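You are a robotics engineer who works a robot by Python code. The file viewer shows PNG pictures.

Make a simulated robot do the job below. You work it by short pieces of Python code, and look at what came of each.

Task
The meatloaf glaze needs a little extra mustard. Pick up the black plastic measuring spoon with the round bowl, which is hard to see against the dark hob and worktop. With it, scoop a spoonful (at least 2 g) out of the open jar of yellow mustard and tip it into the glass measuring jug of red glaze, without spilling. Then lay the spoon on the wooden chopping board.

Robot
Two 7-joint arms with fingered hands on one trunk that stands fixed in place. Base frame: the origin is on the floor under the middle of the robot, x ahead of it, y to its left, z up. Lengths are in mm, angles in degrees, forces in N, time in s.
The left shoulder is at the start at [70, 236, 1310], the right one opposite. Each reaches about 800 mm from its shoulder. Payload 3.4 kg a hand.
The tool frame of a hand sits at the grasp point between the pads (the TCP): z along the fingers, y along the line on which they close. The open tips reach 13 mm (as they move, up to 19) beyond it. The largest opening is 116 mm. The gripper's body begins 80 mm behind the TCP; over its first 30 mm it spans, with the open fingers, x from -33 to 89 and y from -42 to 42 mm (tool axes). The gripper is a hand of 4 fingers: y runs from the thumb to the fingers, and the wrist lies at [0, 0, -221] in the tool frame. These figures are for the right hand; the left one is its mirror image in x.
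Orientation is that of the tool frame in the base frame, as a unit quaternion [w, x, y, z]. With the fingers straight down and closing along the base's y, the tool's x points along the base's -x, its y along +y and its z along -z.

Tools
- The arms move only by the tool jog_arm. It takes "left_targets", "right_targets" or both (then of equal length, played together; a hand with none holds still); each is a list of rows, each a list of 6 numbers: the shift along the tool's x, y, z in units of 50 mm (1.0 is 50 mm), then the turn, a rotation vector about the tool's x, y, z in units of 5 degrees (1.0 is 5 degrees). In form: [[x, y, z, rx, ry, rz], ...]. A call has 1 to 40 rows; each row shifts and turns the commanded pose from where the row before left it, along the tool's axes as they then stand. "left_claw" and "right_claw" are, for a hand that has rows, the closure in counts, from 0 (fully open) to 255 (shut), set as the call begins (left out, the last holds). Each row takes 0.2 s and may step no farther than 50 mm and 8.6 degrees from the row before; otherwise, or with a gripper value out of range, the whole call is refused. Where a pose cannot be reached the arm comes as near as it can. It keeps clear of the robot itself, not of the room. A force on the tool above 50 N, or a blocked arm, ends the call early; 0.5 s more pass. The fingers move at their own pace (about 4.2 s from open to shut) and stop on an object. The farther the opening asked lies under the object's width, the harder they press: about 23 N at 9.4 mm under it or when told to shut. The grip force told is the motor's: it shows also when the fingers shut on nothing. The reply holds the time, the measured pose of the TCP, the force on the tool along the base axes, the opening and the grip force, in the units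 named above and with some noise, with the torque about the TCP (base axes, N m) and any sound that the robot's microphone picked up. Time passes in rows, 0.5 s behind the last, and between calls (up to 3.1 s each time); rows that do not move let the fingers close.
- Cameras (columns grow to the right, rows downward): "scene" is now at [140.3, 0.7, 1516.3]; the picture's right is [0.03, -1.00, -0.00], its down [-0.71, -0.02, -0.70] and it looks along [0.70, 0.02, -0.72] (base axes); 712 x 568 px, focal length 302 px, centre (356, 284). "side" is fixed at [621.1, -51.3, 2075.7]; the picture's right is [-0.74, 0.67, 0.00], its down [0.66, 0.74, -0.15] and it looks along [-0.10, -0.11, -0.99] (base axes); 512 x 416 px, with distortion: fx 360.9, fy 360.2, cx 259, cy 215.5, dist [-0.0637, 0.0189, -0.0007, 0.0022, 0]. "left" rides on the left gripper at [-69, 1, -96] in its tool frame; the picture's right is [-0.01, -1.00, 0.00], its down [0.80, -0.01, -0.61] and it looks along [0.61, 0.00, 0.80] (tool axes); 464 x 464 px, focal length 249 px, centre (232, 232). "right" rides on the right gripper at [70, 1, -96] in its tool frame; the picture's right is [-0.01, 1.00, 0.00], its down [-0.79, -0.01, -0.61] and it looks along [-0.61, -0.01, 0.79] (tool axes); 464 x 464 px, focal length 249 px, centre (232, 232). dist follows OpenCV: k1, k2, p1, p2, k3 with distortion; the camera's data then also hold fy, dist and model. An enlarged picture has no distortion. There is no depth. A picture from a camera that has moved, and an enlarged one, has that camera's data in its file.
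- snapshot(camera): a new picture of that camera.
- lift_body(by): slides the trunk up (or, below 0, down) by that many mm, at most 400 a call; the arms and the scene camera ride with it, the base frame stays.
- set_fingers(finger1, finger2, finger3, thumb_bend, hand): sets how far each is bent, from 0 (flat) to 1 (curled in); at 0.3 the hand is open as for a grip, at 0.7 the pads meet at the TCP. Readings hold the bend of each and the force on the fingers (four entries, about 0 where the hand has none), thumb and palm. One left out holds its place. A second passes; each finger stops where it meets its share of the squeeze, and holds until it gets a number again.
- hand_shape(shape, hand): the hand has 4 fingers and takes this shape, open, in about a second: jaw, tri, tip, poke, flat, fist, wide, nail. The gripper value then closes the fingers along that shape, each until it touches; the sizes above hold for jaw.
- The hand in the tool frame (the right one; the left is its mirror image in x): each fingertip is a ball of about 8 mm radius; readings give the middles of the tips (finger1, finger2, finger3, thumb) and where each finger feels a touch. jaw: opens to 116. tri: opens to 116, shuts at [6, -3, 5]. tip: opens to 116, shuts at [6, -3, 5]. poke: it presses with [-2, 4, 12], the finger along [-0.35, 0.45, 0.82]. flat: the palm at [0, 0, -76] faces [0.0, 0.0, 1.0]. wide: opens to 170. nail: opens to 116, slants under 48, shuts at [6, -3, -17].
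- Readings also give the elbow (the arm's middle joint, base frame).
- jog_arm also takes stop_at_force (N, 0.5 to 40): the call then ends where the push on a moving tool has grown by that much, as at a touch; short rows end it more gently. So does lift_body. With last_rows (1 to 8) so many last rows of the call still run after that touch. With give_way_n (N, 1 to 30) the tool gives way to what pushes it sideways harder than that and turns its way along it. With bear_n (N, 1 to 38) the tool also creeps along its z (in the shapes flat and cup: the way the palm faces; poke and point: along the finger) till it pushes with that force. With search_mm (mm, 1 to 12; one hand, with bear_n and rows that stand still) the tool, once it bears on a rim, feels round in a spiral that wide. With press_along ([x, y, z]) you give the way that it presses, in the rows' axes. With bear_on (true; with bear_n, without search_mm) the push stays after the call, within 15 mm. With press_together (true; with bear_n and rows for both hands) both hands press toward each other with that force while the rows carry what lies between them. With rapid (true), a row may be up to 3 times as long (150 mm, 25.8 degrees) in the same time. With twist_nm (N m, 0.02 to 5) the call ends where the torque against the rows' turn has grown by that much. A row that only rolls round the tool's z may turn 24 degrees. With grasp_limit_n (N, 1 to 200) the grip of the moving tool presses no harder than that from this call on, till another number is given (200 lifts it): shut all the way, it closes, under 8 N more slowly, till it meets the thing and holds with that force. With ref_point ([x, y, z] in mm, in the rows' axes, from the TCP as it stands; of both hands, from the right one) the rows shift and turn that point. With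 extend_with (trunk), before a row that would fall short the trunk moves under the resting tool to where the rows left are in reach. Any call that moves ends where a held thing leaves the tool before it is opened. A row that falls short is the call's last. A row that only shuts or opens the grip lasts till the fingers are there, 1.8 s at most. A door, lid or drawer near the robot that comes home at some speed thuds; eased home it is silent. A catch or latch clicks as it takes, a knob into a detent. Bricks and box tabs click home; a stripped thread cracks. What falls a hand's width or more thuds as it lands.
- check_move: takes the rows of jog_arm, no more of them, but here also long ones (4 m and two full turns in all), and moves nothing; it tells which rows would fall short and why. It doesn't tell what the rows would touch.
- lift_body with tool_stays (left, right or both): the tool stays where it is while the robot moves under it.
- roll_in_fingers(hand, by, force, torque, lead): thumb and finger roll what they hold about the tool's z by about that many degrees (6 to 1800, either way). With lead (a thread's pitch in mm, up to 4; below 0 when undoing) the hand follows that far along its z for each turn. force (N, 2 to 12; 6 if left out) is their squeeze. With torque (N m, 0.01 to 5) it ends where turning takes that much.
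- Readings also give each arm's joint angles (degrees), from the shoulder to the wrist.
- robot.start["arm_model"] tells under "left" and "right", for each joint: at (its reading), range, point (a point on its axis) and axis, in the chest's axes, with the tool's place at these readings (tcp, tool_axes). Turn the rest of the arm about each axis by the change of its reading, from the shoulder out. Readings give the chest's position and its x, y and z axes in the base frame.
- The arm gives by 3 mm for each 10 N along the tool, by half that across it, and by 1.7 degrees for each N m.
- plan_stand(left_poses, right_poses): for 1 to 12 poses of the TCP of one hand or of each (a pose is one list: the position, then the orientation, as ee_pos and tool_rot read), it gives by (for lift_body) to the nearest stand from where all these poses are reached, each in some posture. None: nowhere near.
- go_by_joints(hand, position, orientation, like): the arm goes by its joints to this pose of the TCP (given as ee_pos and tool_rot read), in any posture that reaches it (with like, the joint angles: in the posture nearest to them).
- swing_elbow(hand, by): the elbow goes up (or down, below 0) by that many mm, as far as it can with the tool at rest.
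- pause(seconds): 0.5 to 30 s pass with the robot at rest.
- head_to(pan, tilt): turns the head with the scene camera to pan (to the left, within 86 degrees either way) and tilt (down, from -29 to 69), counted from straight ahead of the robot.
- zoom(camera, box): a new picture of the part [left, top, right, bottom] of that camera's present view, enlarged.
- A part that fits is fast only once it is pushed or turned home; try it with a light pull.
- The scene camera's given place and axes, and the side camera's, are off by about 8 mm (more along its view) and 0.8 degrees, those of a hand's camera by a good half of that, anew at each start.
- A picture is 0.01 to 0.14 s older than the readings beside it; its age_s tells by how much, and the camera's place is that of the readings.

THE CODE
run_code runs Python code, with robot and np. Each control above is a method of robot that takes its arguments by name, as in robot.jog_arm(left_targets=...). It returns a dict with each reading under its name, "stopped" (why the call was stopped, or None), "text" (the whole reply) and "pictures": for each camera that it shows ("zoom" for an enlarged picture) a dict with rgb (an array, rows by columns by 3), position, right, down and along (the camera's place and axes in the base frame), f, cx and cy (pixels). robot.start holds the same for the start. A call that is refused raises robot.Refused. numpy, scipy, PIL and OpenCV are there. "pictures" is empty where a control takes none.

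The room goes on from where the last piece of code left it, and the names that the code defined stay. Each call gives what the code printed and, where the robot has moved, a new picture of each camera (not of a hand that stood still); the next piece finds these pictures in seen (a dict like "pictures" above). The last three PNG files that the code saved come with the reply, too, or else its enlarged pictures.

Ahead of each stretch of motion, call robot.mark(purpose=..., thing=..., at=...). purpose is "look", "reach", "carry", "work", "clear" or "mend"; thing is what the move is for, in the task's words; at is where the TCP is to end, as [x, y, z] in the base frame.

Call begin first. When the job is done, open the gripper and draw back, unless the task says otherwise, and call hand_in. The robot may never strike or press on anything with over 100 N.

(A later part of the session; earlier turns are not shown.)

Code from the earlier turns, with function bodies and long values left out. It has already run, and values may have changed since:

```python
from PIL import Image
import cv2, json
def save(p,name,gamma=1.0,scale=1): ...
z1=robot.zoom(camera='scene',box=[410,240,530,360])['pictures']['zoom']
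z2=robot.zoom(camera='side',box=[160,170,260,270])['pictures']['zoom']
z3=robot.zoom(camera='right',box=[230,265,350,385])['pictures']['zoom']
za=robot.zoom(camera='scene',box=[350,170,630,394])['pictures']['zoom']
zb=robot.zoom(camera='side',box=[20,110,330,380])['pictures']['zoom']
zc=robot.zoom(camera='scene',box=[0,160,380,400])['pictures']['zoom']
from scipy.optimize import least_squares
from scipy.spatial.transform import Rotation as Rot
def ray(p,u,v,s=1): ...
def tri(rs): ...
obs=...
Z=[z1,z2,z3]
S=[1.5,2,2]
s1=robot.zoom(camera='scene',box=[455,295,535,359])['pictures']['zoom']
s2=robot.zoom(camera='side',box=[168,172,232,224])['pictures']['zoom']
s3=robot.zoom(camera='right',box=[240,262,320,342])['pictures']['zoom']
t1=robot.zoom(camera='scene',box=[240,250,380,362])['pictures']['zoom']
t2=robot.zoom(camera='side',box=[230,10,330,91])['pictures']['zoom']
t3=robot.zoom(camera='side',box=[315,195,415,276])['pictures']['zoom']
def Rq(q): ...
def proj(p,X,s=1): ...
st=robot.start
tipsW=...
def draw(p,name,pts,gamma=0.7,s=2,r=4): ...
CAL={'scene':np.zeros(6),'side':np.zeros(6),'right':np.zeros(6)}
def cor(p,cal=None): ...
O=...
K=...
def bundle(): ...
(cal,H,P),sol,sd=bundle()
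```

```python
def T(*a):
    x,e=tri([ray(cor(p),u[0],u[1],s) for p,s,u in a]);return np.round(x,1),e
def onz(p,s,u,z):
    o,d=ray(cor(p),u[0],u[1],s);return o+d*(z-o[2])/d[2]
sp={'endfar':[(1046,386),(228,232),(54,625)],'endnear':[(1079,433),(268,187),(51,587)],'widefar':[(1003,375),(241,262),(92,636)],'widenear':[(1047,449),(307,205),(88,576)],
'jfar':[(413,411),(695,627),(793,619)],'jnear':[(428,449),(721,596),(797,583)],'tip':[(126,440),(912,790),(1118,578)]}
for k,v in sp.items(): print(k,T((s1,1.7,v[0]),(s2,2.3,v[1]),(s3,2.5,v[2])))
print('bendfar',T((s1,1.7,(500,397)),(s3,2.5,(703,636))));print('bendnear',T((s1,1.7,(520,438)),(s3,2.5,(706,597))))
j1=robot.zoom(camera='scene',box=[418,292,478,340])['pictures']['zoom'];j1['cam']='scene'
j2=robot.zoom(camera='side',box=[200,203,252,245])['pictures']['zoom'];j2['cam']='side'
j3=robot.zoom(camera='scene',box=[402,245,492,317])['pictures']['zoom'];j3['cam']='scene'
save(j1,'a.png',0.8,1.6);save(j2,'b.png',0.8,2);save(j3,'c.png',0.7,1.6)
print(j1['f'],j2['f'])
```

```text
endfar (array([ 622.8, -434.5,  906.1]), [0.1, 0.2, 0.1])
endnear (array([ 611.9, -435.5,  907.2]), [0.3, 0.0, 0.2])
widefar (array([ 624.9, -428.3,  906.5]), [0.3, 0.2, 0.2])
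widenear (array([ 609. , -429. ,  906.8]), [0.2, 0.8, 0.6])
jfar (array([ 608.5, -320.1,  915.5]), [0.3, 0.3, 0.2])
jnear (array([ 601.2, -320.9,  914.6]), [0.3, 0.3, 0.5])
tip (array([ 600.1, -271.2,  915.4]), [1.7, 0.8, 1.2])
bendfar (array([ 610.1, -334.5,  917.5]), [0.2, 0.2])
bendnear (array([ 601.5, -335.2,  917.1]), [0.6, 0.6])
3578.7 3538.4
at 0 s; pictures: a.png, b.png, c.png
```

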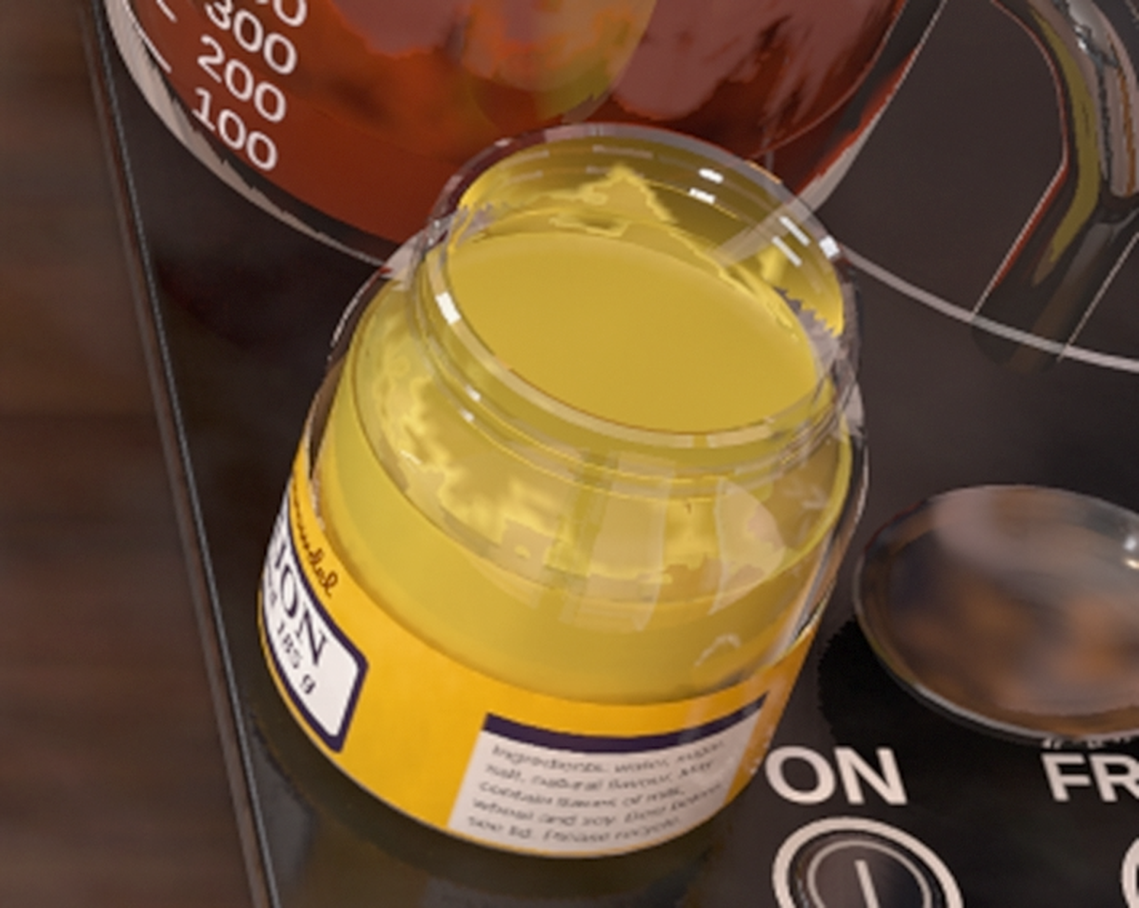

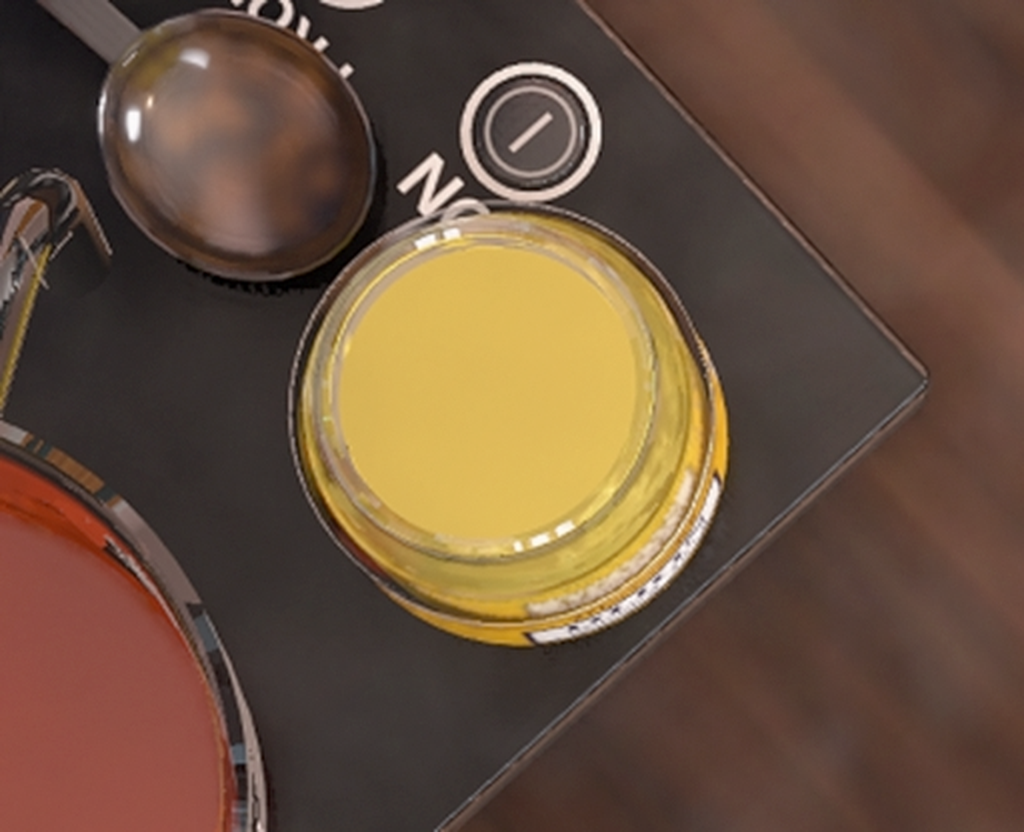

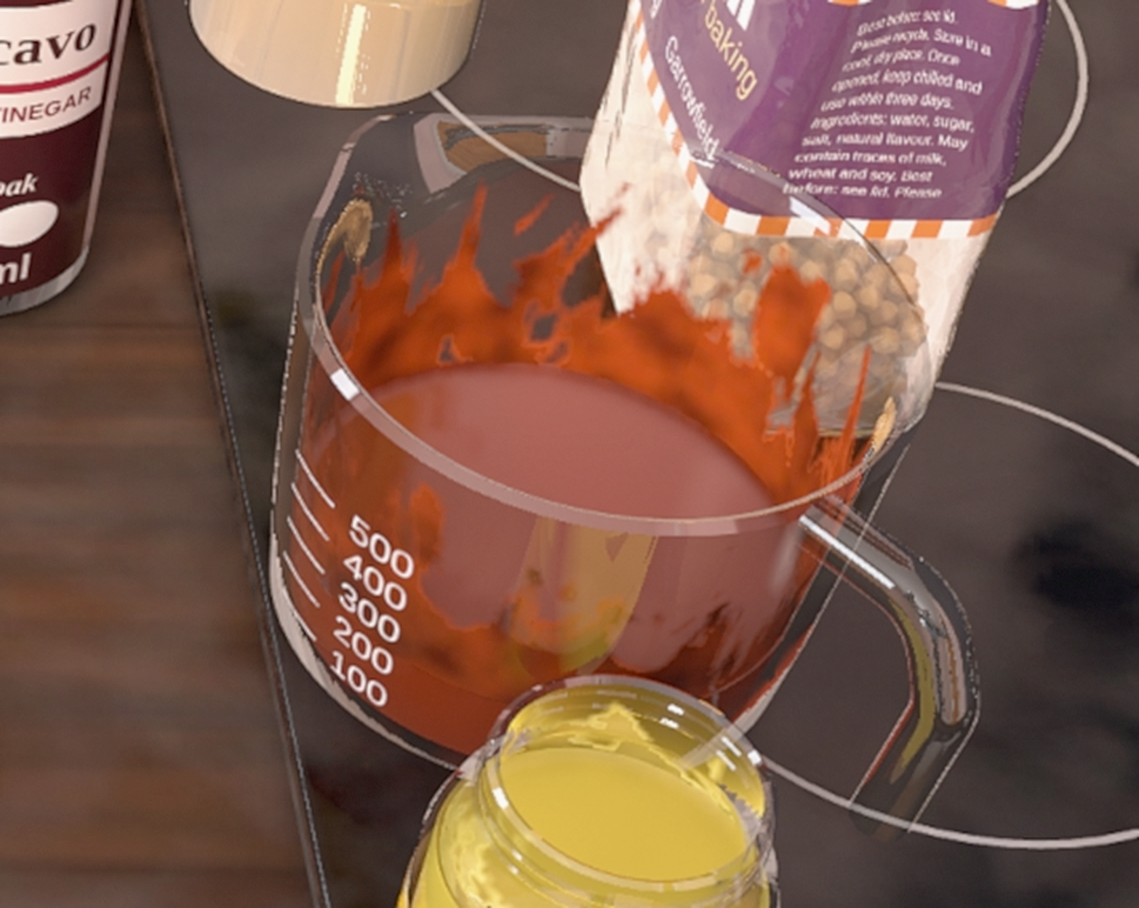

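```python
def fitcirc(sets,x0,fix=None):
    def full(x):
        x=list(x)
        if fix:
            for i,v in fix.items(): x[i]=v
        return x
    def res(x):
        x=full(x);r=[]
        for p,s,pts in sets:
            for u in pts:
                X=onz(p,s,u,x[2]);r.append(np.hypot(X[0]-x[0],X[1]-x[1])-x[3])
        return r
    so=least_squares(res,x0);return np.array(full(so.x)),np.round(so.fun,1)
def circ(c,n=60): 
    a=np.linspace(0,2*np.pi,n,endpoint=False);return np.c_[c[0]+c[3]*np.cos(a),c[1]+c[3]*np.sin(a),c[2]+0*a]
rim,e=fitcirc([(j1,1.6,[(445,265),(473,330),(540,390),(620,422),(700,433),(770,418),(825,375),(843,320),(820,255),(770,195),(700,155),(620,138),(540,147),(475,190)]),(j2,2,[(340,395),(490,246),(638,395),(492,541)])],[590,-230,980,24]);print(rim,e)
base,e=fitcirc([(j1,1.6,[(258,610),(290,720),(360,790),(450,838),(570,857),(680,835),(750,775)]),(j2,2,[(730,440),(700,550),(620,622),(520,647),(420,620)])],[590,-230,910,33]);print(base,e)
lev,e=fitcirc([(j1,1.6,[(470,252),(560,232),(660,255),(750,305),(800,355),(380,455),(450,550),(560,605),(660,618),(760,595)])],[590,-230,960,30],fix={0:rim[0],1:rim[1]});print(lev,e)
jug,e=fitcirc([(j3,1.6,[(318,290),(345,365),(420,440),(520,492),(640,517),(740,514),(830,486),(900,420),(915,330),(860,240),(780,185)]),(z2,2,[(202,595),(240,505),(300,460),(380,447),(460,475),(520,545),(532,620),(500,710),(440,760)])],[690,-250,1000,55]);print(jug,e)
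gl,e=fitcirc([(j3,1.6,[(380,385),(450,366),(520,364),(600,380),(700,428),(770,495)]),(z2,2,[(256,610),(290,530),(380,486),(470,520),(300,725),(400,755)])],[690,-250,940,52]);print(gl,e)
draw(cor(j1),'a.png',np.r_[circ(rim),circ(base),circ(lev)],s=1.6,r=2);draw(cor(j2),'b.png',np.r_[circ(rim),circ(base),circ(lev)],s=2,r=2);draw(cor(j3),'c.png',np.r_[circ(jug),circ(gl)],s=1.6,r=2)
# bowl
bs=[(s1,1.7,[(123,420),(150,370),(235,341),(320,357),(390,400),(429,468),(400,515),(300,541),(220,525),(150,478)]),(j2,2,[(98,125),(125,52),(215,10),(300,38),(355,95),(377,165),(345,245),(260,281),(180,262),(120,200)]),(s3,2.5,[(795,605),(840,545),(900,518),(980,508),(1060,522),(1118,578),(1070,642),(1000,670),(935,677),(850,662)])]
def bres(x):
    R=Rot.from_euler('zyx',x[3:6],degrees=True).as_matrix();c=x[:3];r=[]
    for p,s,pts in bs:
        for u in pts:
            o,d=ray(cor(p),*u,s);t=((c-o)@R[:,2])/(d@R[:,2]);q=R.T@(o+t*d-c)
            r.append((np.hypot(q[0]/x[6],q[1]/x[7])-1)*22)
    return r
so=least_squares(bres,[602,-295,915,5,0,0,21,24]);print(so.x,so.fun)
```

```text
[ 600.14 -226.4   983.33   23.64] [ 0.2  0.1 -0.  -0.2  0.3  0.4  0.5  0.5 -0.1  0.3  0.5  0.2 -0.2 -0.7 -0.8 -1.4 -0.   0.4]
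[ 600.21 -226.56  908.84   33.66] [-0.4  0.2  0.1  0.1 -0.3  0.  -0.   0.1  0.2 -0.2 -0.   0.2]
[ 600.14 -226.4   956.64   30.63] [-1.2  0.6  0.3  0.2  0.1 -1.9 -0.1  0.5  0.7  0.7]
[ 714.45 -243.09  997.34   59.97] [-1.4 -0.8 -0.2  0.3 -0.  -0.   0.1  0.   1.   0.5 -1.2 -0.2  0.4  0.2 -0.6 -0.9  0.2  0.4  1.3  1.1]
[ 717.31 -245.75  930.51   51.39] [ 1.2  0.4  0.  -0.6 -0.8  0.1 -0.6  0.9  1.3 -1.3 -0.4 -0.2]
[ 602.58 -295.7   915.11    3.54    0.45    1.03   20.92   24.64] [ 0.04 -0.36  0.09 -0.26 -0.43  0.47 -0.23 -0.49 -0.13 -0.1   0.1  -0.01  0.16 -0.19  0.1   0.65  0.32  0.02  0.24 -0.15  0.06 -0.2   0.29  0.22
 -0.22 -0.26 -0.4   0.22  0.32  0.02]
at 0 s; pictures: a.png, b.png, c.png
```

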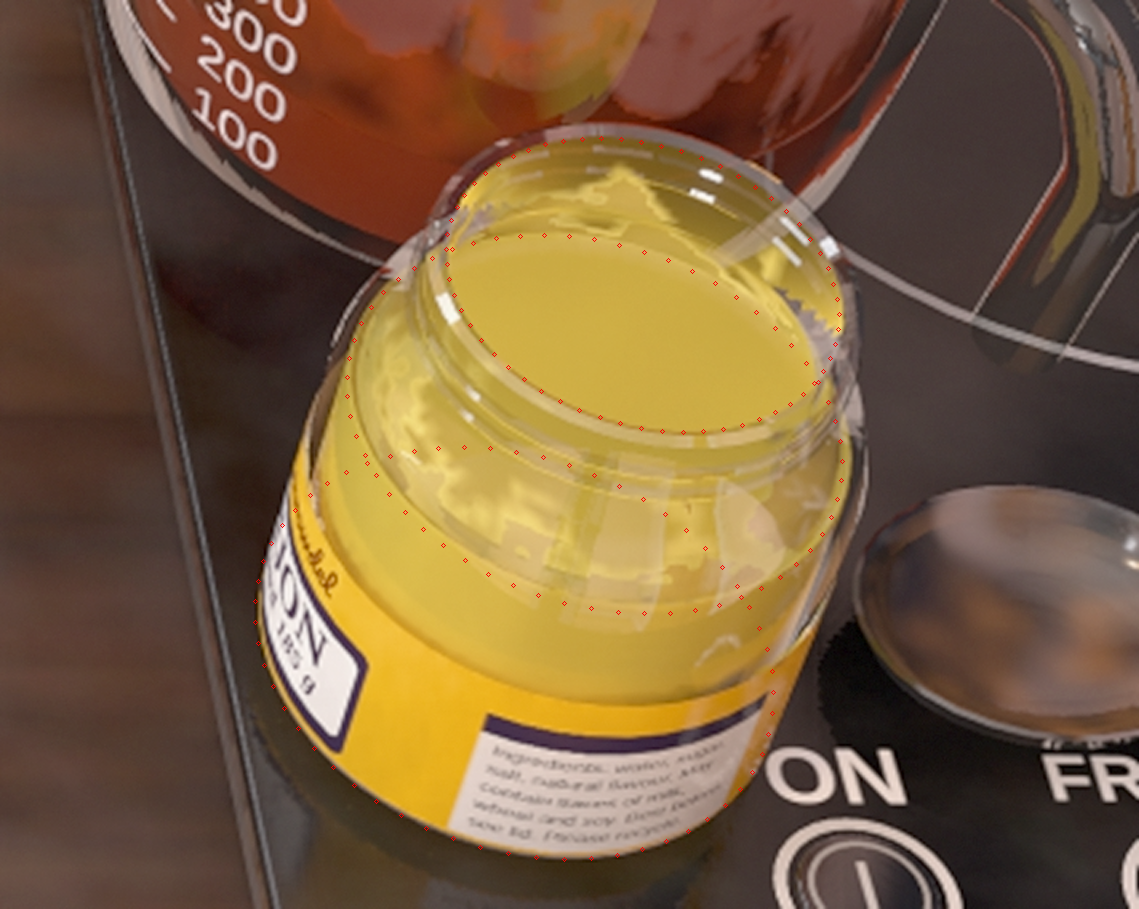

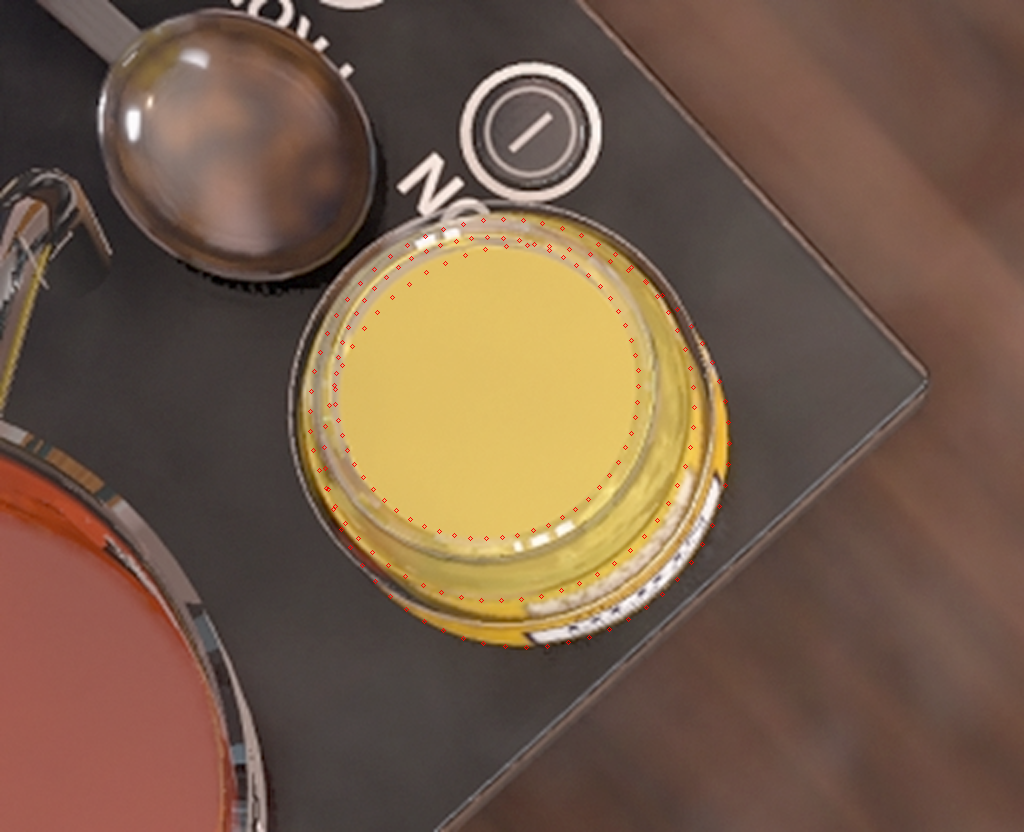

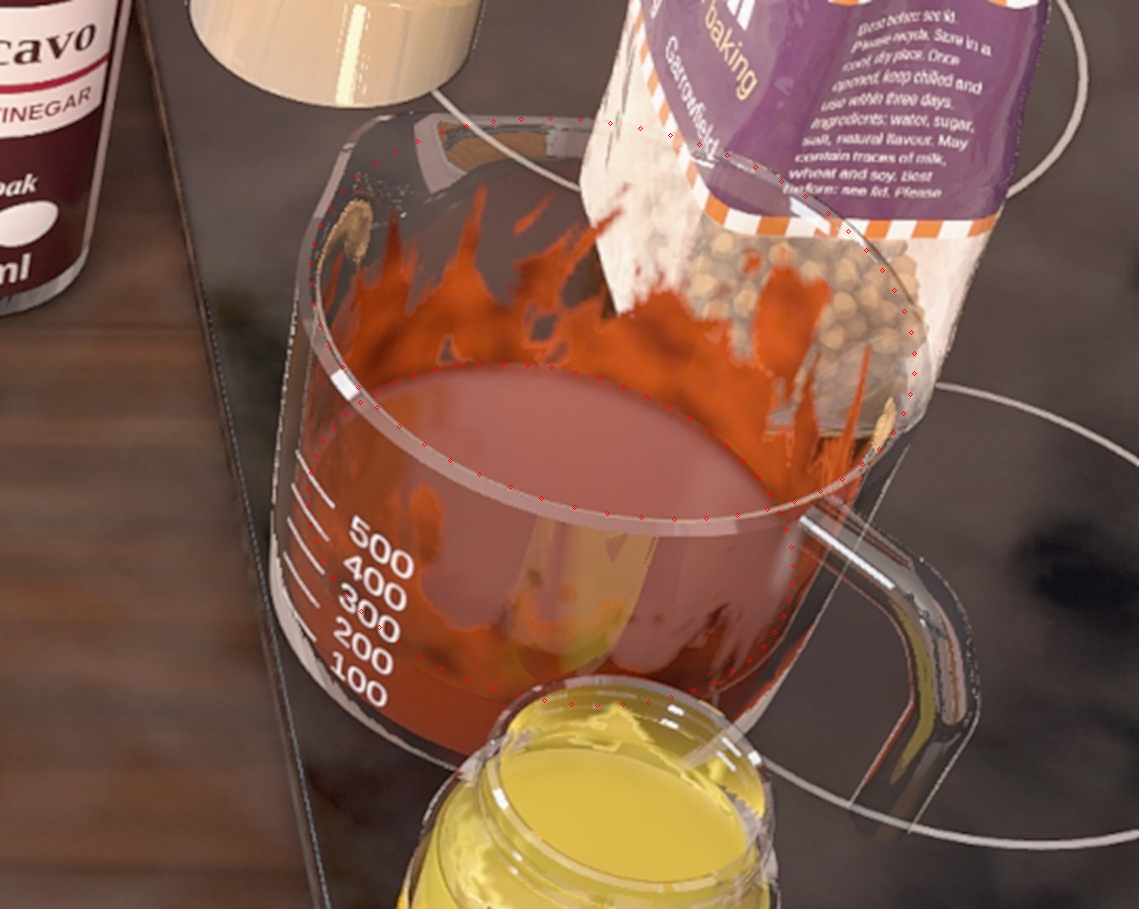

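```python
print('counter front right',T((za,1.7,(1157,872)),(zb,2.3,(620,60))))
print('counter back right',onz(zb,2.3,(98,506),900))
print('wall/counter',onz(za,1.7,(1120,806),900),onz(zb,2.3,(586,85),900))
print('spice top',T((za,1.7,(1023,607)),(zb,2.3,(543,146))))
print('bag top',T((za,1.7,(600,222)),(zb,2.3,(490,437))),T((za,1.7,(555,170)),(zb,2.3,(430,500))),T((za,1.7,(515,172)),(zb,2.3,(460,542))))
print('vinegar top',T((za,1.7,(258,42)),(zb,2.3,(582,690))))
print('jug handle',T((z1,1.5,(575,365)),(z2,2,(445,360))))
sc=dict(st['pictures']['scene']);sc['cam']='scene'
rc=dict(st['pictures']['right']);rc['cam']='right'
print('pink wall floor',onz(sc,1,(494,467),0),onz(sc,1,(520,566),0),onz(rc,1,(205,143),0),onz(rc,1,(196,40),0),onz(rc,1,(192,5),0))
for u in [(502,720),(1165,725),(1165,470),(640,462)]: print('board',onz(zc,1.7,u,920))
print('board corner',T((za,1.7,(60,825)),(zb,2.3,(1005,489))),T((za,1.7,(62,452)),(zb,2.3,(782,705))))
am=st['arm_model']['right']
def fk(q,trunk=0,am=am):
    R=np.eye(3);t=np.zeros(3);pts=[]
    for i in range(7):
        p=np.array(am['point'][i]);a=np.array(am['axis'][i]);a=a/np.linalg.norm(a)
        pts.append(R@p+t)
        Ri=Rot.from_rotvec(a*np.radians(q[i]-am['at'][i])).as_matrix()
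        t=t+R@(p-Ri@p);R=R@Ri
    C=np.array(st['chest position'])+[0,0,trunk]
    return R@np.array(am['tcp'])+t+C,R@np.array(am['tool_axes']).T,np.array(pts)+C
print(fk(am['at']))
for e in (2,10,20,30,40,50):
    q=list(am['at']);q[3]=e;pp=fk(q)[2];print(e,np.linalg.norm(pp[5]-pp[1]))
def quat(R):
    x,y,z,w=Rot.from_matrix(R).as_quat();return [float(w),float(x),float(y),float(z)]
u=np.array([602.6-617.4,-295.7+435,0]);u/=np.linalg.norm(u);print(u,np.degrees(np.arctan2(u[1],u[0])))
Rg=np.c_[-u,np.cross([0,0,-1],-u),[0,0,-1]]
Pg=np.array([602.6,-295.7,920])-u*85;print(Pg)
print(robot.plan_stand(right_poses=[list(map(float,Pg))+quat(Rg)])['text'])
```

```text
counter front right (array([ 485.8, -599.6,  895.8]), [0.5, 0.5])
counter back right [1142.15 -594.56  900.  ]
wall/counter [ 522.92 -598.52  900.  ] [ 528.34 -601.1   900.  ]
spice top (array([ 602.5, -548.8,  972. ]), [0.4, 0.4])
bag top (array([ 792.9, -337.2, 1090.8]), [1.1, 1.1]) (array([ 862.3, -332.5, 1082.9]), [1.5, 1.5]) (array([ 864.3, -299.5, 1080.2]), [7.1, 7.1])
vinegar top (array([ 845.8, -130.5, 1173.7]), [0.2, 0.2])
jug handle (array([ 633.9, -289.2, 1000.8]), [2.7, 2.7])
pink wall floor [ 512.47 -621.83    0.  ] [ 191.08 -617.88    0.  ] [ 537.33 -600.34    0.  ] [ 128.12 -608.34    0.  ] [  23.64 -613.94    0.  ]
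board [502.85 444.43 920.  ]
board [505.31 -26.4  920.  ]
board [767.12 -29.66 920.  ]
board [769.81 445.45 920.  ]
board corner (array([497. , -22.7, 910.8]), [1.2, 1.2]) (array([784.4, -21.7, 908.3]), [3.3, 3.3])
(array([ 207.7, -457.5, 1167.3]), array([[-1.,  0.,  0.],
       [ 0.,  1., -0.],
       [-0., -0., -1.]]), array([[  69.9, -169.8, 1310. ],
       [  69.9, -236.7, 1310. ],
       [  13.8, -290.3, 1336.7],
       [ -96.3, -434.3, 1404.7],
       [   1.7, -459.7, 1406.9],
       [ 207.3, -457.2, 1388.7],
       [ 207.4, -457.3, 1333.7]]))
2 577.9720736789934
10 579.8619498164495
20 578.2623779799354
30 572.2737063519205
40 561.9418894753575
50 547.3462480129245
[-0.11  0.99  0.  ] 96.0646682449319
[ 611.58 -380.22  920.  ]
by: None
at 0 s; pictures: scene, side
```

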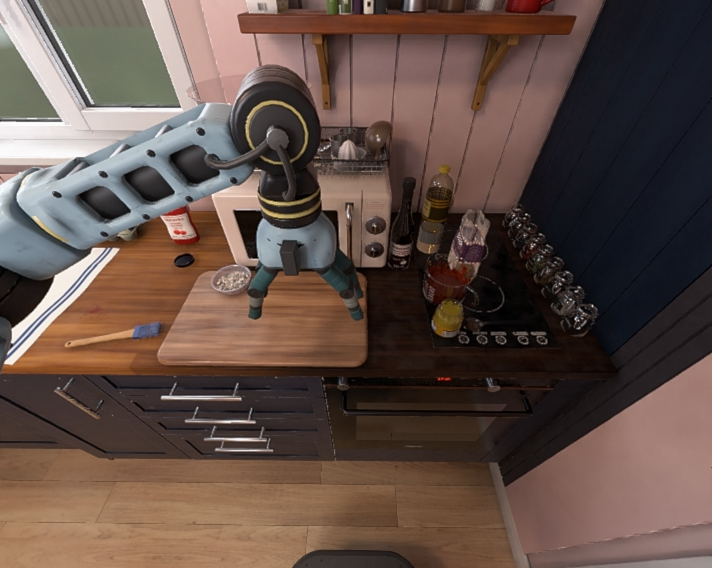

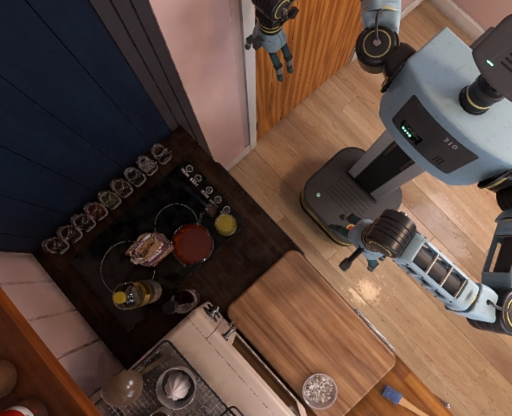

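```python
def ps(*poses):
    r=robot.plan_stand(right_poses=[list(map(float,p))+quat(R) for p,R in poses]);return r.get('by')
def rv(ax,deg): 
    ax=np.array(ax,float);return Rot.from_rotvec(ax/np.linalg.norm(ax)*np.radians(deg)).as_matrix()
for dx in (0,-5,-10,-20,-40,-80):
    print(dx,[ps((Pg+[dx,0,0],rv([0,0,1],a)@Rg)) for a in (0,-90,180,90)])
for lean in (2,4,6,10,15,20):
    print('lean',lean,(rv(u,-lean)@Rg)[:,2],[ps((Pg,rv(u,-lean)@rv([0,0,1],a)@Rg)) for a in (0,180)])
P0=np.array(st['right_ee_pos']);R0=Rq(st['right_tool_rot'])
def rows_from(P,R,poses):
    rows=[]
    for p,r in poses:
        rows.append([float(v) for v in np.r_[R.T@(p-P)/50,np.degrees(Rot.from_matrix(R.T@r).as_rotvec())/5]]);P,R=p,r
    return rows
print(robot.check_move(right_targets=rows_from(P0,R0,[(Pg+[-40,0,120],Rg),(Pg,Rg)]))['text'])
```

```text
0 [None, None, None, None]
-5 [None, None, None, None]
-10 [None, None, None, None]
-20 [-100.0, -100.0, -100.0, -100.0]
-40 [-100.0, -100.0, -100.0, -100.0]
-80 [-100.0, -100.0, -100.0, -100.0]
lean 2 [ 0.03  0.   -1.  ] [None, None]
lean 4 [ 0.07  0.01 -1.  ] [-100.0, -100.0]
lean 6 [ 0.1   0.01 -0.99] [-100.0, -100.0]
lean 10 [ 0.17  0.02 -0.98] [-100.0, -100.0]
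lean 15 [ 0.26  0.03 -0.97] [-200.0, -200.0]
lean 20 [ 0.34  0.04 -0.94] [-200.0, -200.0]
right hand would fall short: row 2 (row 2: the arm is stretched; short by 4.0 mm and 0.0 degrees; the last pose is in reach with the trunk moved by -50.0 mm; with extend_with the robot looks for a place from which the rows are in reach)
right fingertips at the last pose, as now bent (base frame): [[548.0, -405.0, 917.0], [544.0, -367.0, 917.0], [675.0, -353.0, 917.0], [679.0, -391.0, 917.0]]
at 0 s; pictures: scene, side
```

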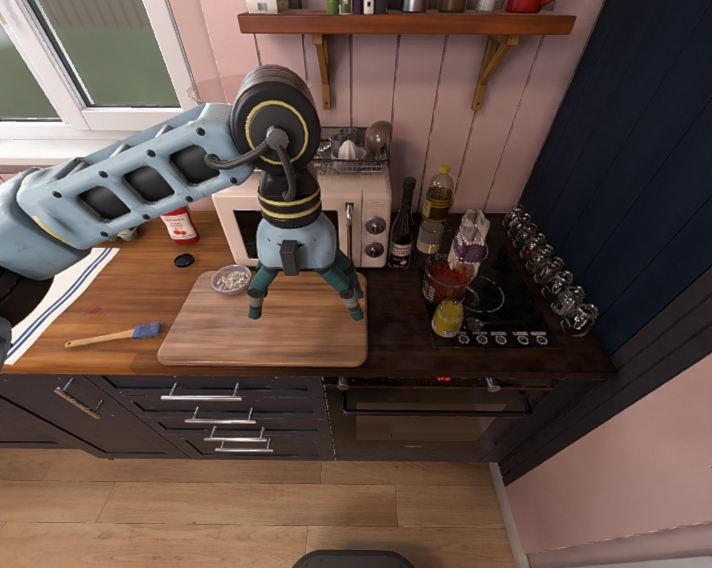

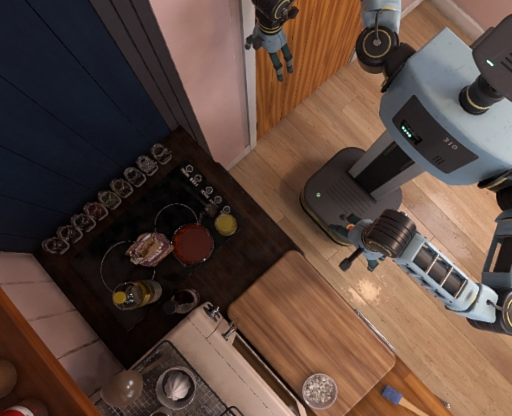

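```python
def spoon_pts():
    pts=[]
    for a in np.linspace(0,2*np.pi,72,endpoint=False):
        for ph in (0,20,40,60,80):
            c=np.cos(np.radians(ph));pts.append([24.64*c*np.cos(a),20.92*c*np.sin(a),-10.3*np.sin(np.radians(ph))])
    for s in np.arange(-25,-140,-1.):
        n=np.interp(-s,[25,39.3,134,140],[0,2.2,-8.4,-8.8]);w=np.interp(-s,[25,39.3,134,140],[3.7,4.4,8,5.5])
        for y in (-w,w):
            for dn in (0,-2.5): pts.append([s,y,n+dn])
    return np.array(pts)
SP=spoon_pts()
prof=np.array([[31,908],[31,959],[23.6,969],[23.6,983.3],[26.3,983.3],[26.3,971],[33.7,960],[33.7,905]])
from matplotlib.path import Path as MP
def sdist(r,z):
    Q=np.c_[r,z];d=np.full(len(Q),1e9)
    for a,b in zip(prof[:-1],prof[1:]):
        t=np.clip((Q-a)@(b-a)/((b-a)@(b-a)),0,1);d=np.minimum(d,np.linalg.norm(Q-a-t[:,None]*(b-a),axis=1))
    return np.where(MP(prof).contains_points(Q),-d,d)
def clear(r,z,th,sg=-85):
    R=rv([0,1,0],th);W=SP@R.T+[r,0,z];d=sdist(np.hypot(W[:,0],W[:,1]),W[:,2])
    F=np.array([[sg+19,13+0.4*t,-2+t] for t in np.arange(0,50,3)])@R.T+[r,0,z];df=sdist(np.hypot(F[:,0],F[:,1]),F[:,2])-8.5
    return d[:360].min(),d[360:].min(),df.min()
for z in (1000,990,985,980,975,970,965,960,955,950,946,942):
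    out=[]
    for th in range(0,70,1):
        best=max(((min(clear(r,z,th)[:2]),r) for r in np.arange(-4,15,1.)))
        if best[0]>=2.0: out=(th,best,np.round(clear(best[1],z,th),1),round(clear(best[1],z,th,-81)[2],1));break
    print(z,out)
```

```text
Traceback (most recent call last):
  File "code10", line 14, in <module>
    from matplotlib.path import Path as MP
ModuleNotFoundError: No module named 'matplotlib'
at 0 s; pictures: none, as the robot has not moved
```

```python
def sdist(r,z):
    Q=np.c_[r,z];d=np.full(len(Q),1e9)
    for a,b in zip(prof[:-1],prof[1:]):
        t=np.clip((Q-a)@(b-a)/((b-a)@(b-a)),0,1);d=np.minimum(d,np.linalg.norm(Q-a-t[:,None]*(b-a),axis=1))
    ins=(z<prof[3,1])&(r>np.interp(z,prof[:4,1],prof[:4,0]))&(r<np.interp(z,prof[:3:-1,1],prof[:3:-1,0]))
    return np.where(ins,-d,d)
def clear(r,z,th,sg=-85):
    R=rv([0,1,0],th);W=SP@R.T+[r,0,z];d=sdist(np.hypot(W[:,0],W[:,1]),W[:,2])
    F=np.array([[sg+19,13+0.4*t,-2+t] for t in np.arange(0,50,3)])@R.T+[r,0,z];df=sdist(np.hypot(F[:,0],F[:,1]),F[:,2])-8.5
    return d[:360].min(),d[360:].min(),df.min()
for z in (1000,990,985,980,975,970,965,960,955,950,946,942):
    out=[]
    for th in range(0,70,1):
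        best=max(((min(clear(r,z,th)[:2]),r) for r in np.arange(-4,15,1.)))
        if best[0]>=2.0: out=(th,np.round(best,1),np.round(clear(best[1],z,th),1),round(clear(best[1],z,th,-81)[2],1));break
    print(z,out)
```

```text
1000 (0, array([11.1,  0. ]), array([11.1, 14.2, 35. ]), np.float64(31.4))
990 (0, array([3.2, 0. ]), array([ 3.2,  4.2, 32.7]), np.float64(28.8))
985 (18, array([ 2., -2.]), array([ 2. ,  7.1, 36.6]), np.float64(32.8))
980 (29, array([2.1, 0. ]), array([ 2.1,  6.6, 34.7]), np.float64(30.9))
975 (30, array([2.1, 1. ]), array([ 2.1,  2.5, 31.1]), np.float64(27.2))
970 (35, array([2.2, 3. ]), array([ 2.2,  2.3, 27.3]), np.float64(23.4))
965 (35, array([2.1, 8. ]), array([ 2.8,  2.1, 20.4]), np.float64(16.5))
960 (40, array([2.5, 9. ]), array([ 3.1,  2.5, 17. ]), np.float64(13.1))
955 (44, array([ 2.3, 11. ]), array([ 2.3,  2.5, 12.7]), np.float64(8.8))
950 (48, array([ 2.5, 12. ]), array([2.5, 2.5, 8.9]), np.float64(5.1))
946 (51, array([ 2.5, 13. ]), array([2.5, 2.8, 5.8]), np.float64(2.0))
942 (53, array([ 2.2, 14. ]), array([2.2, 2.6, 2.4]), np.float64(-1.3))
at 0 s; pictures: none, as the robot has not moved
```

```python
from scipy.spatial.transform import Slerp
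from scipy.interpolate import PchipInterpolator, CubicSpline
CMD={}
def show(r):
    global last
    last=r
    for k in ('stopped','time_s','right_ee_pos','right_tool_rot','right_force','right_torque','right_grip_width','right_grasp_force','right_finger forces','right_fingertips','right_joint angles','right_elbow','chest position'):
        print(k,r.get(k))
    ex=[k for k in r if k not in st and k not in('pictures','text')]
    for k in ex: print(k,r[k])
def meas(r=None):
    r=r or last;return np.array(r['right_ee_pos']),Rq(r['right_tool_rot'])
def go(poses,**kw):
    rows=rows_from(CMD['P'],CMD['R'],poses)
    r=robot.jog_arm(right_targets=rows,**kw);show(r)
    if r['stopped']: CMD['P'],CMD['R']=meas(r)
    else: CMD['P'],CMD['R']=poses[-1]
    p,R=meas(r);print('err',p-poses[-1][0],np.degrees(Rot.from_matrix(R@poses[-1][1].T).as_rotvec()))
    return r
def chk(poses):
    rows=np.array(rows_from(CMD['P'],CMD['R'],poses))
    print(len(rows),'max step',np.linalg.norm(rows[:,:3],axis=1).max()*50,np.linalg.norm(rows[:,3:],axis=1).max()*5)
    print(robot.check_move(right_targets=rows.tolist())['text'])
def ease(n): 
    t=np.arange(1,n+1)/n;return t*t*(3-2*t)
def bez(C,t):
    C=[np.array(c,float) for c in C]
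    while len(C)>1: C=[a*(1-t)+b*t for a,b in zip(C[:-1],C[1:])]
    return C[0]
def sl(Ra,Rb,t): return Ra@Rot.from_rotvec(Rot.from_matrix(Ra.T@Rb).as_rotvec()*np.clip(t,0,1)).as_matrix()
Ph=Pg+[0,0,40]
robot.mark(purpose='reach',thing='black plastic measuring spoon',at=[float(v) for v in Ph])
r=robot.lift_body(by=-110);show(r)
CMD['P'],CMD['R']=meas(r)
Pa,Ra=CMD['P'],CMD['R']
path=[(bez([Pa,[380,-390,1060],[600,-380,1060],Ph],t),sl(Ra,Rg,t/0.92)) for t in ease(19)]
chk(path)
```

```text
stopped None
time_s 1.8
right_ee_pos [208.7, -458.6, 1057.5]
right_tool_rot [-0.002, 0.0, 1.0, 0.002]
right_force [1.1, -0.3, 0.7]
right_torque [0.0, -0.01, 0.0]
right_grip_width 116.1
right_grasp_force 0.0
right_finger forces [0.0, 0.1, 0.0, 0.0, 0.0, 0.0]
right_fingertips [[19.2, 66.6, 4.7], [-18.8, 65.5, 4.5], [-18.6, -65.9, 4.4], [19.3, -66.1, 5.5]]
right_joint angles [64.3, 139.2, -59.7, 135.7, -67.6, 85.0, 90.6]
right_elbow [-95.3, -434.8, 1294.5]
chest position [1.8, -1.7, 1198.6]
19 max step 40.205031277292946 8.235959187905221
every row is in reach
right fingertips at the last pose, as now bent (base frame): [[548.0, -405.0, 956.0], [544.0, -367.0, 955.0], [675.0, -353.0, 956.0], [679.0, -391.0, 956.0]]
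at 2 s; pictures: scene, right, left, side
```

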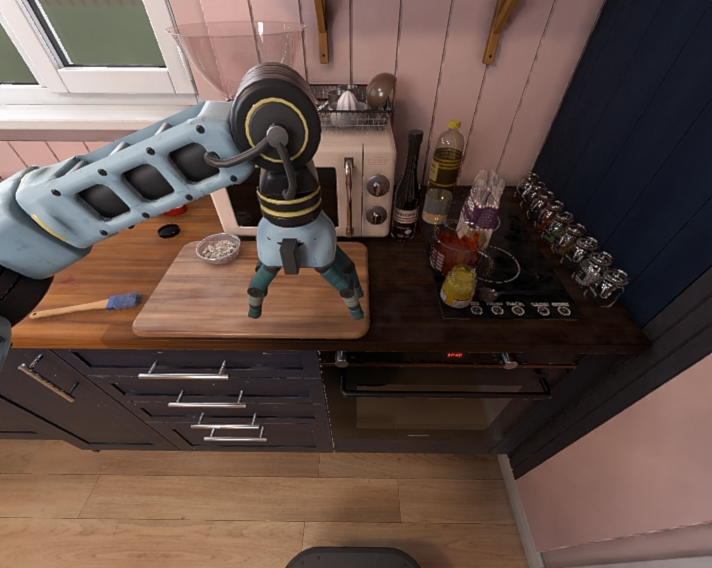

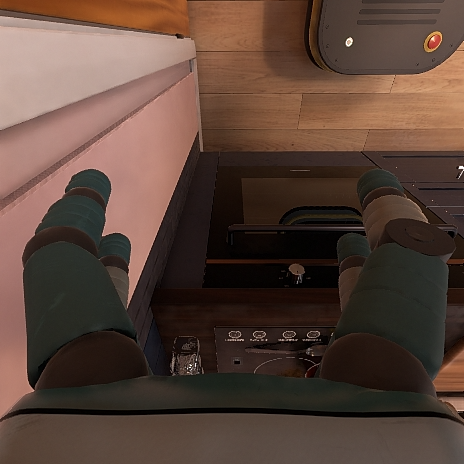

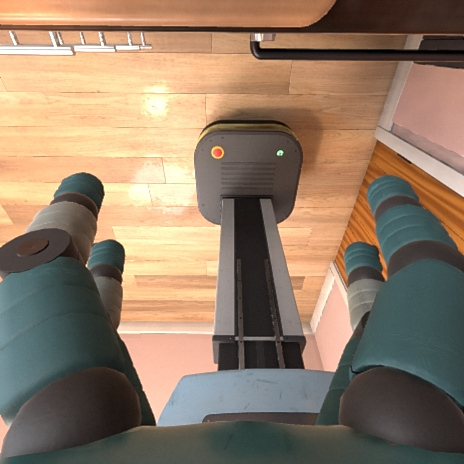

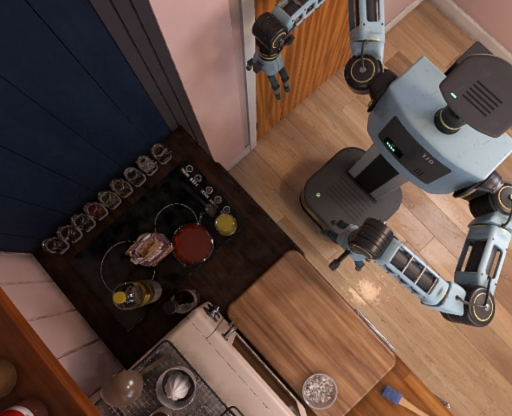

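```python
def zm(cam,box):
    p=robot.zoom(camera=cam,box=[float(b) for b in box])['pictures']['zoom'];p['cam']=cam;return p
k1=zm('scene',[425,225,575,345]);k1b=zm('scene',[428,260,492,311])
r=go(path,right_claw=197)
```

```text
stopped None
time_s 6.8
right_ee_pos [611.6, -379.1, 960.8]
right_tool_rot [0.001, 0.742, -0.67, 0.002]
right_force [-0.3, -0.2, -0.2]
right_torque [-0.01, -0.03, -0.01]
right_grip_width 25.8
right_grasp_force 0.1
right_finger forces [0.1, 0.0, 0.0, 0.1, 0.0, 0.0]
right_fingertips [[18.7, 21.5, 5.4], [-18.6, 22.2, 4.3], [-19.0, -21.4, 4.7], [19.3, -20.7, 4.9]]
right_joint angles [77.9, 36.3, -64.1, 44.5, -110.4, 95.5, -0.9]
right_elbow [303.4, -378.9, 1163.2]
chest position [4.2, -2.7, 1201.3]
right joints allow a turn about the tool's z of [180.0, -170.0]
err [0.02 1.12 0.8 ] [-0.24 -0.09 -0.23]
at 7 s; pictures: scene, right, side, 060_zoom.png, 061_zoom.png
```

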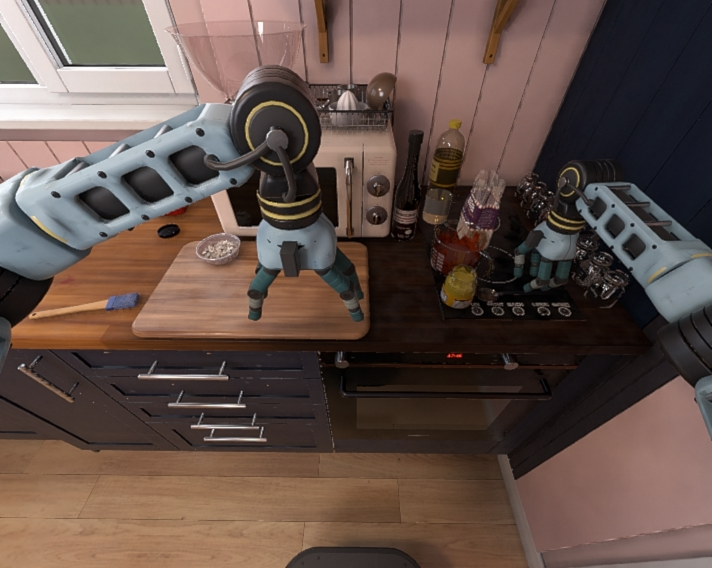

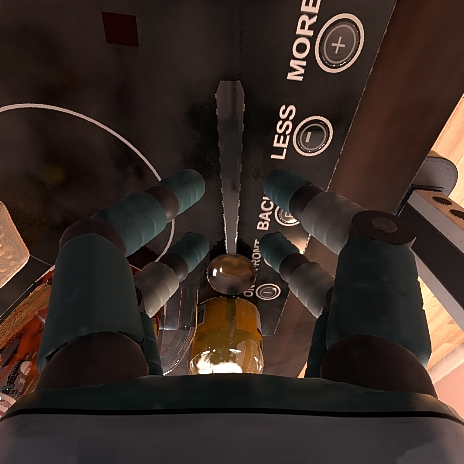

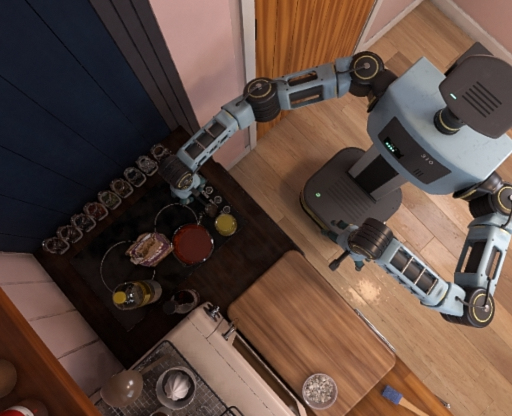

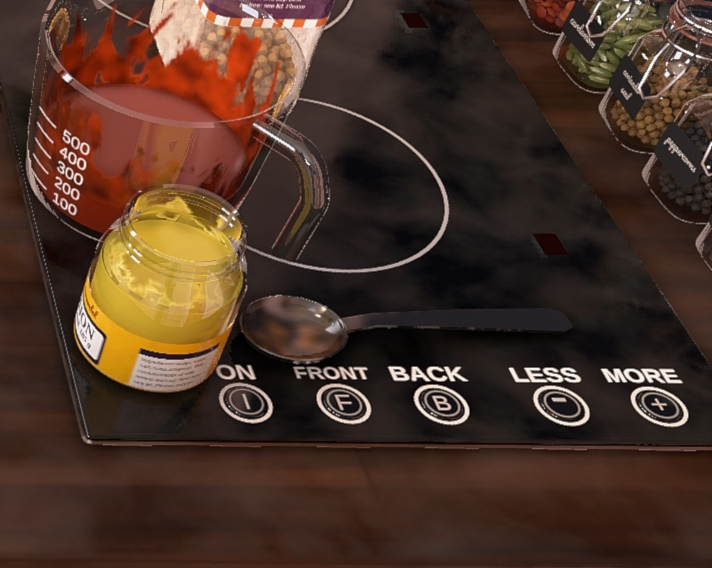

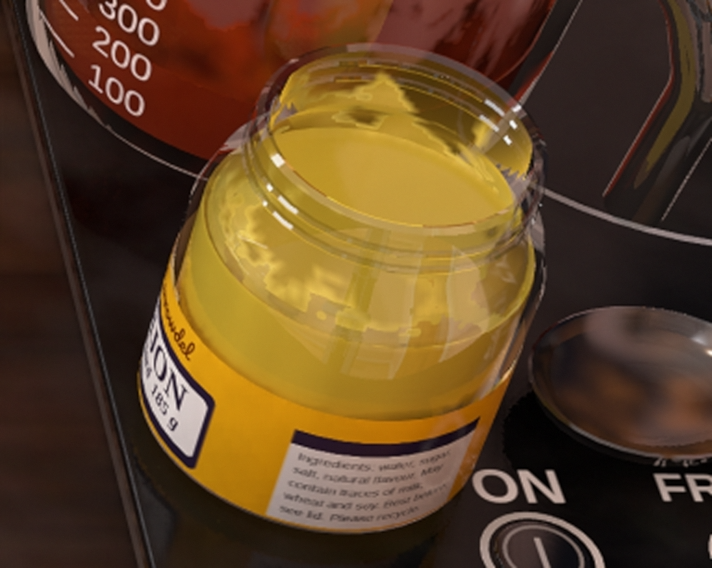

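```python
h1=zm('right',[90,0,400,310]);h2=zm('scene',[470,230,600,334])
def tips(r=None):
    r=r or last;p,R=meas(r);return [p+R@np.array(t) for t in r['right_fingertips']]
tipsH=tips()
spP={k:T((s1,1.7,v[0]),(s2,2.3,v[1]),(s3,2.5,v[2]))[0] for k,v in sp.items()}
pts=list(P.values())+tipsH+list(spP.values())
draw(cor(h1),'a.png',pts,gamma=0.5,s=2.5);draw(cor(h2),'b.png',pts,gamma=0.55,s=1.7)
for k in P: print(k,proj(cor(h1),P[k],2.5),proj(cor(h2),P[k],1.7),proj(cor(k1),P[k],1))
for t in tipsH: print(proj(cor(h1),t,2.5),proj(cor(h2),t,1.7))
```

```text
B [757.63 813.87] [454.41 752.33] [443.27 403.92]
F [709.02 977.94] [262.02 750.34] [345.31 402.93]
L [840.91 534.43] [689.41 755.03] [562.94 405.27]
M [941.01 194.23] [882.07 756.68] [661.04 406.09]
ON [ 671.89 1104.91] [ 69.76 748.75] [247.42 402.14]
c [ 693.13 1270.43] [-241.64  817.84] [ 88.86 437.22]
c2 [1227.71 -165.09] [1076.49  826.41] [760.04 441.46]
c3 [-4851.01 -1115.46] [ 324.83 -316.56] [ 377.39 -138.35]
r1 [127.55 138.95] [667.1  436.83] [551.6  243.83]
r2 [-1571.34   -73.71] [398.6   -6.54] [414.92  18.91]
[705.54 729.9 ] [690.26 518.9 ]
[682.77 956.9 ] [536.63 528.31]
[388.51 956.12] [444.78 397.81]
[365.54 726.85] [600.45 390.56]
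at 7 s; pictures: a.png, b.png
```

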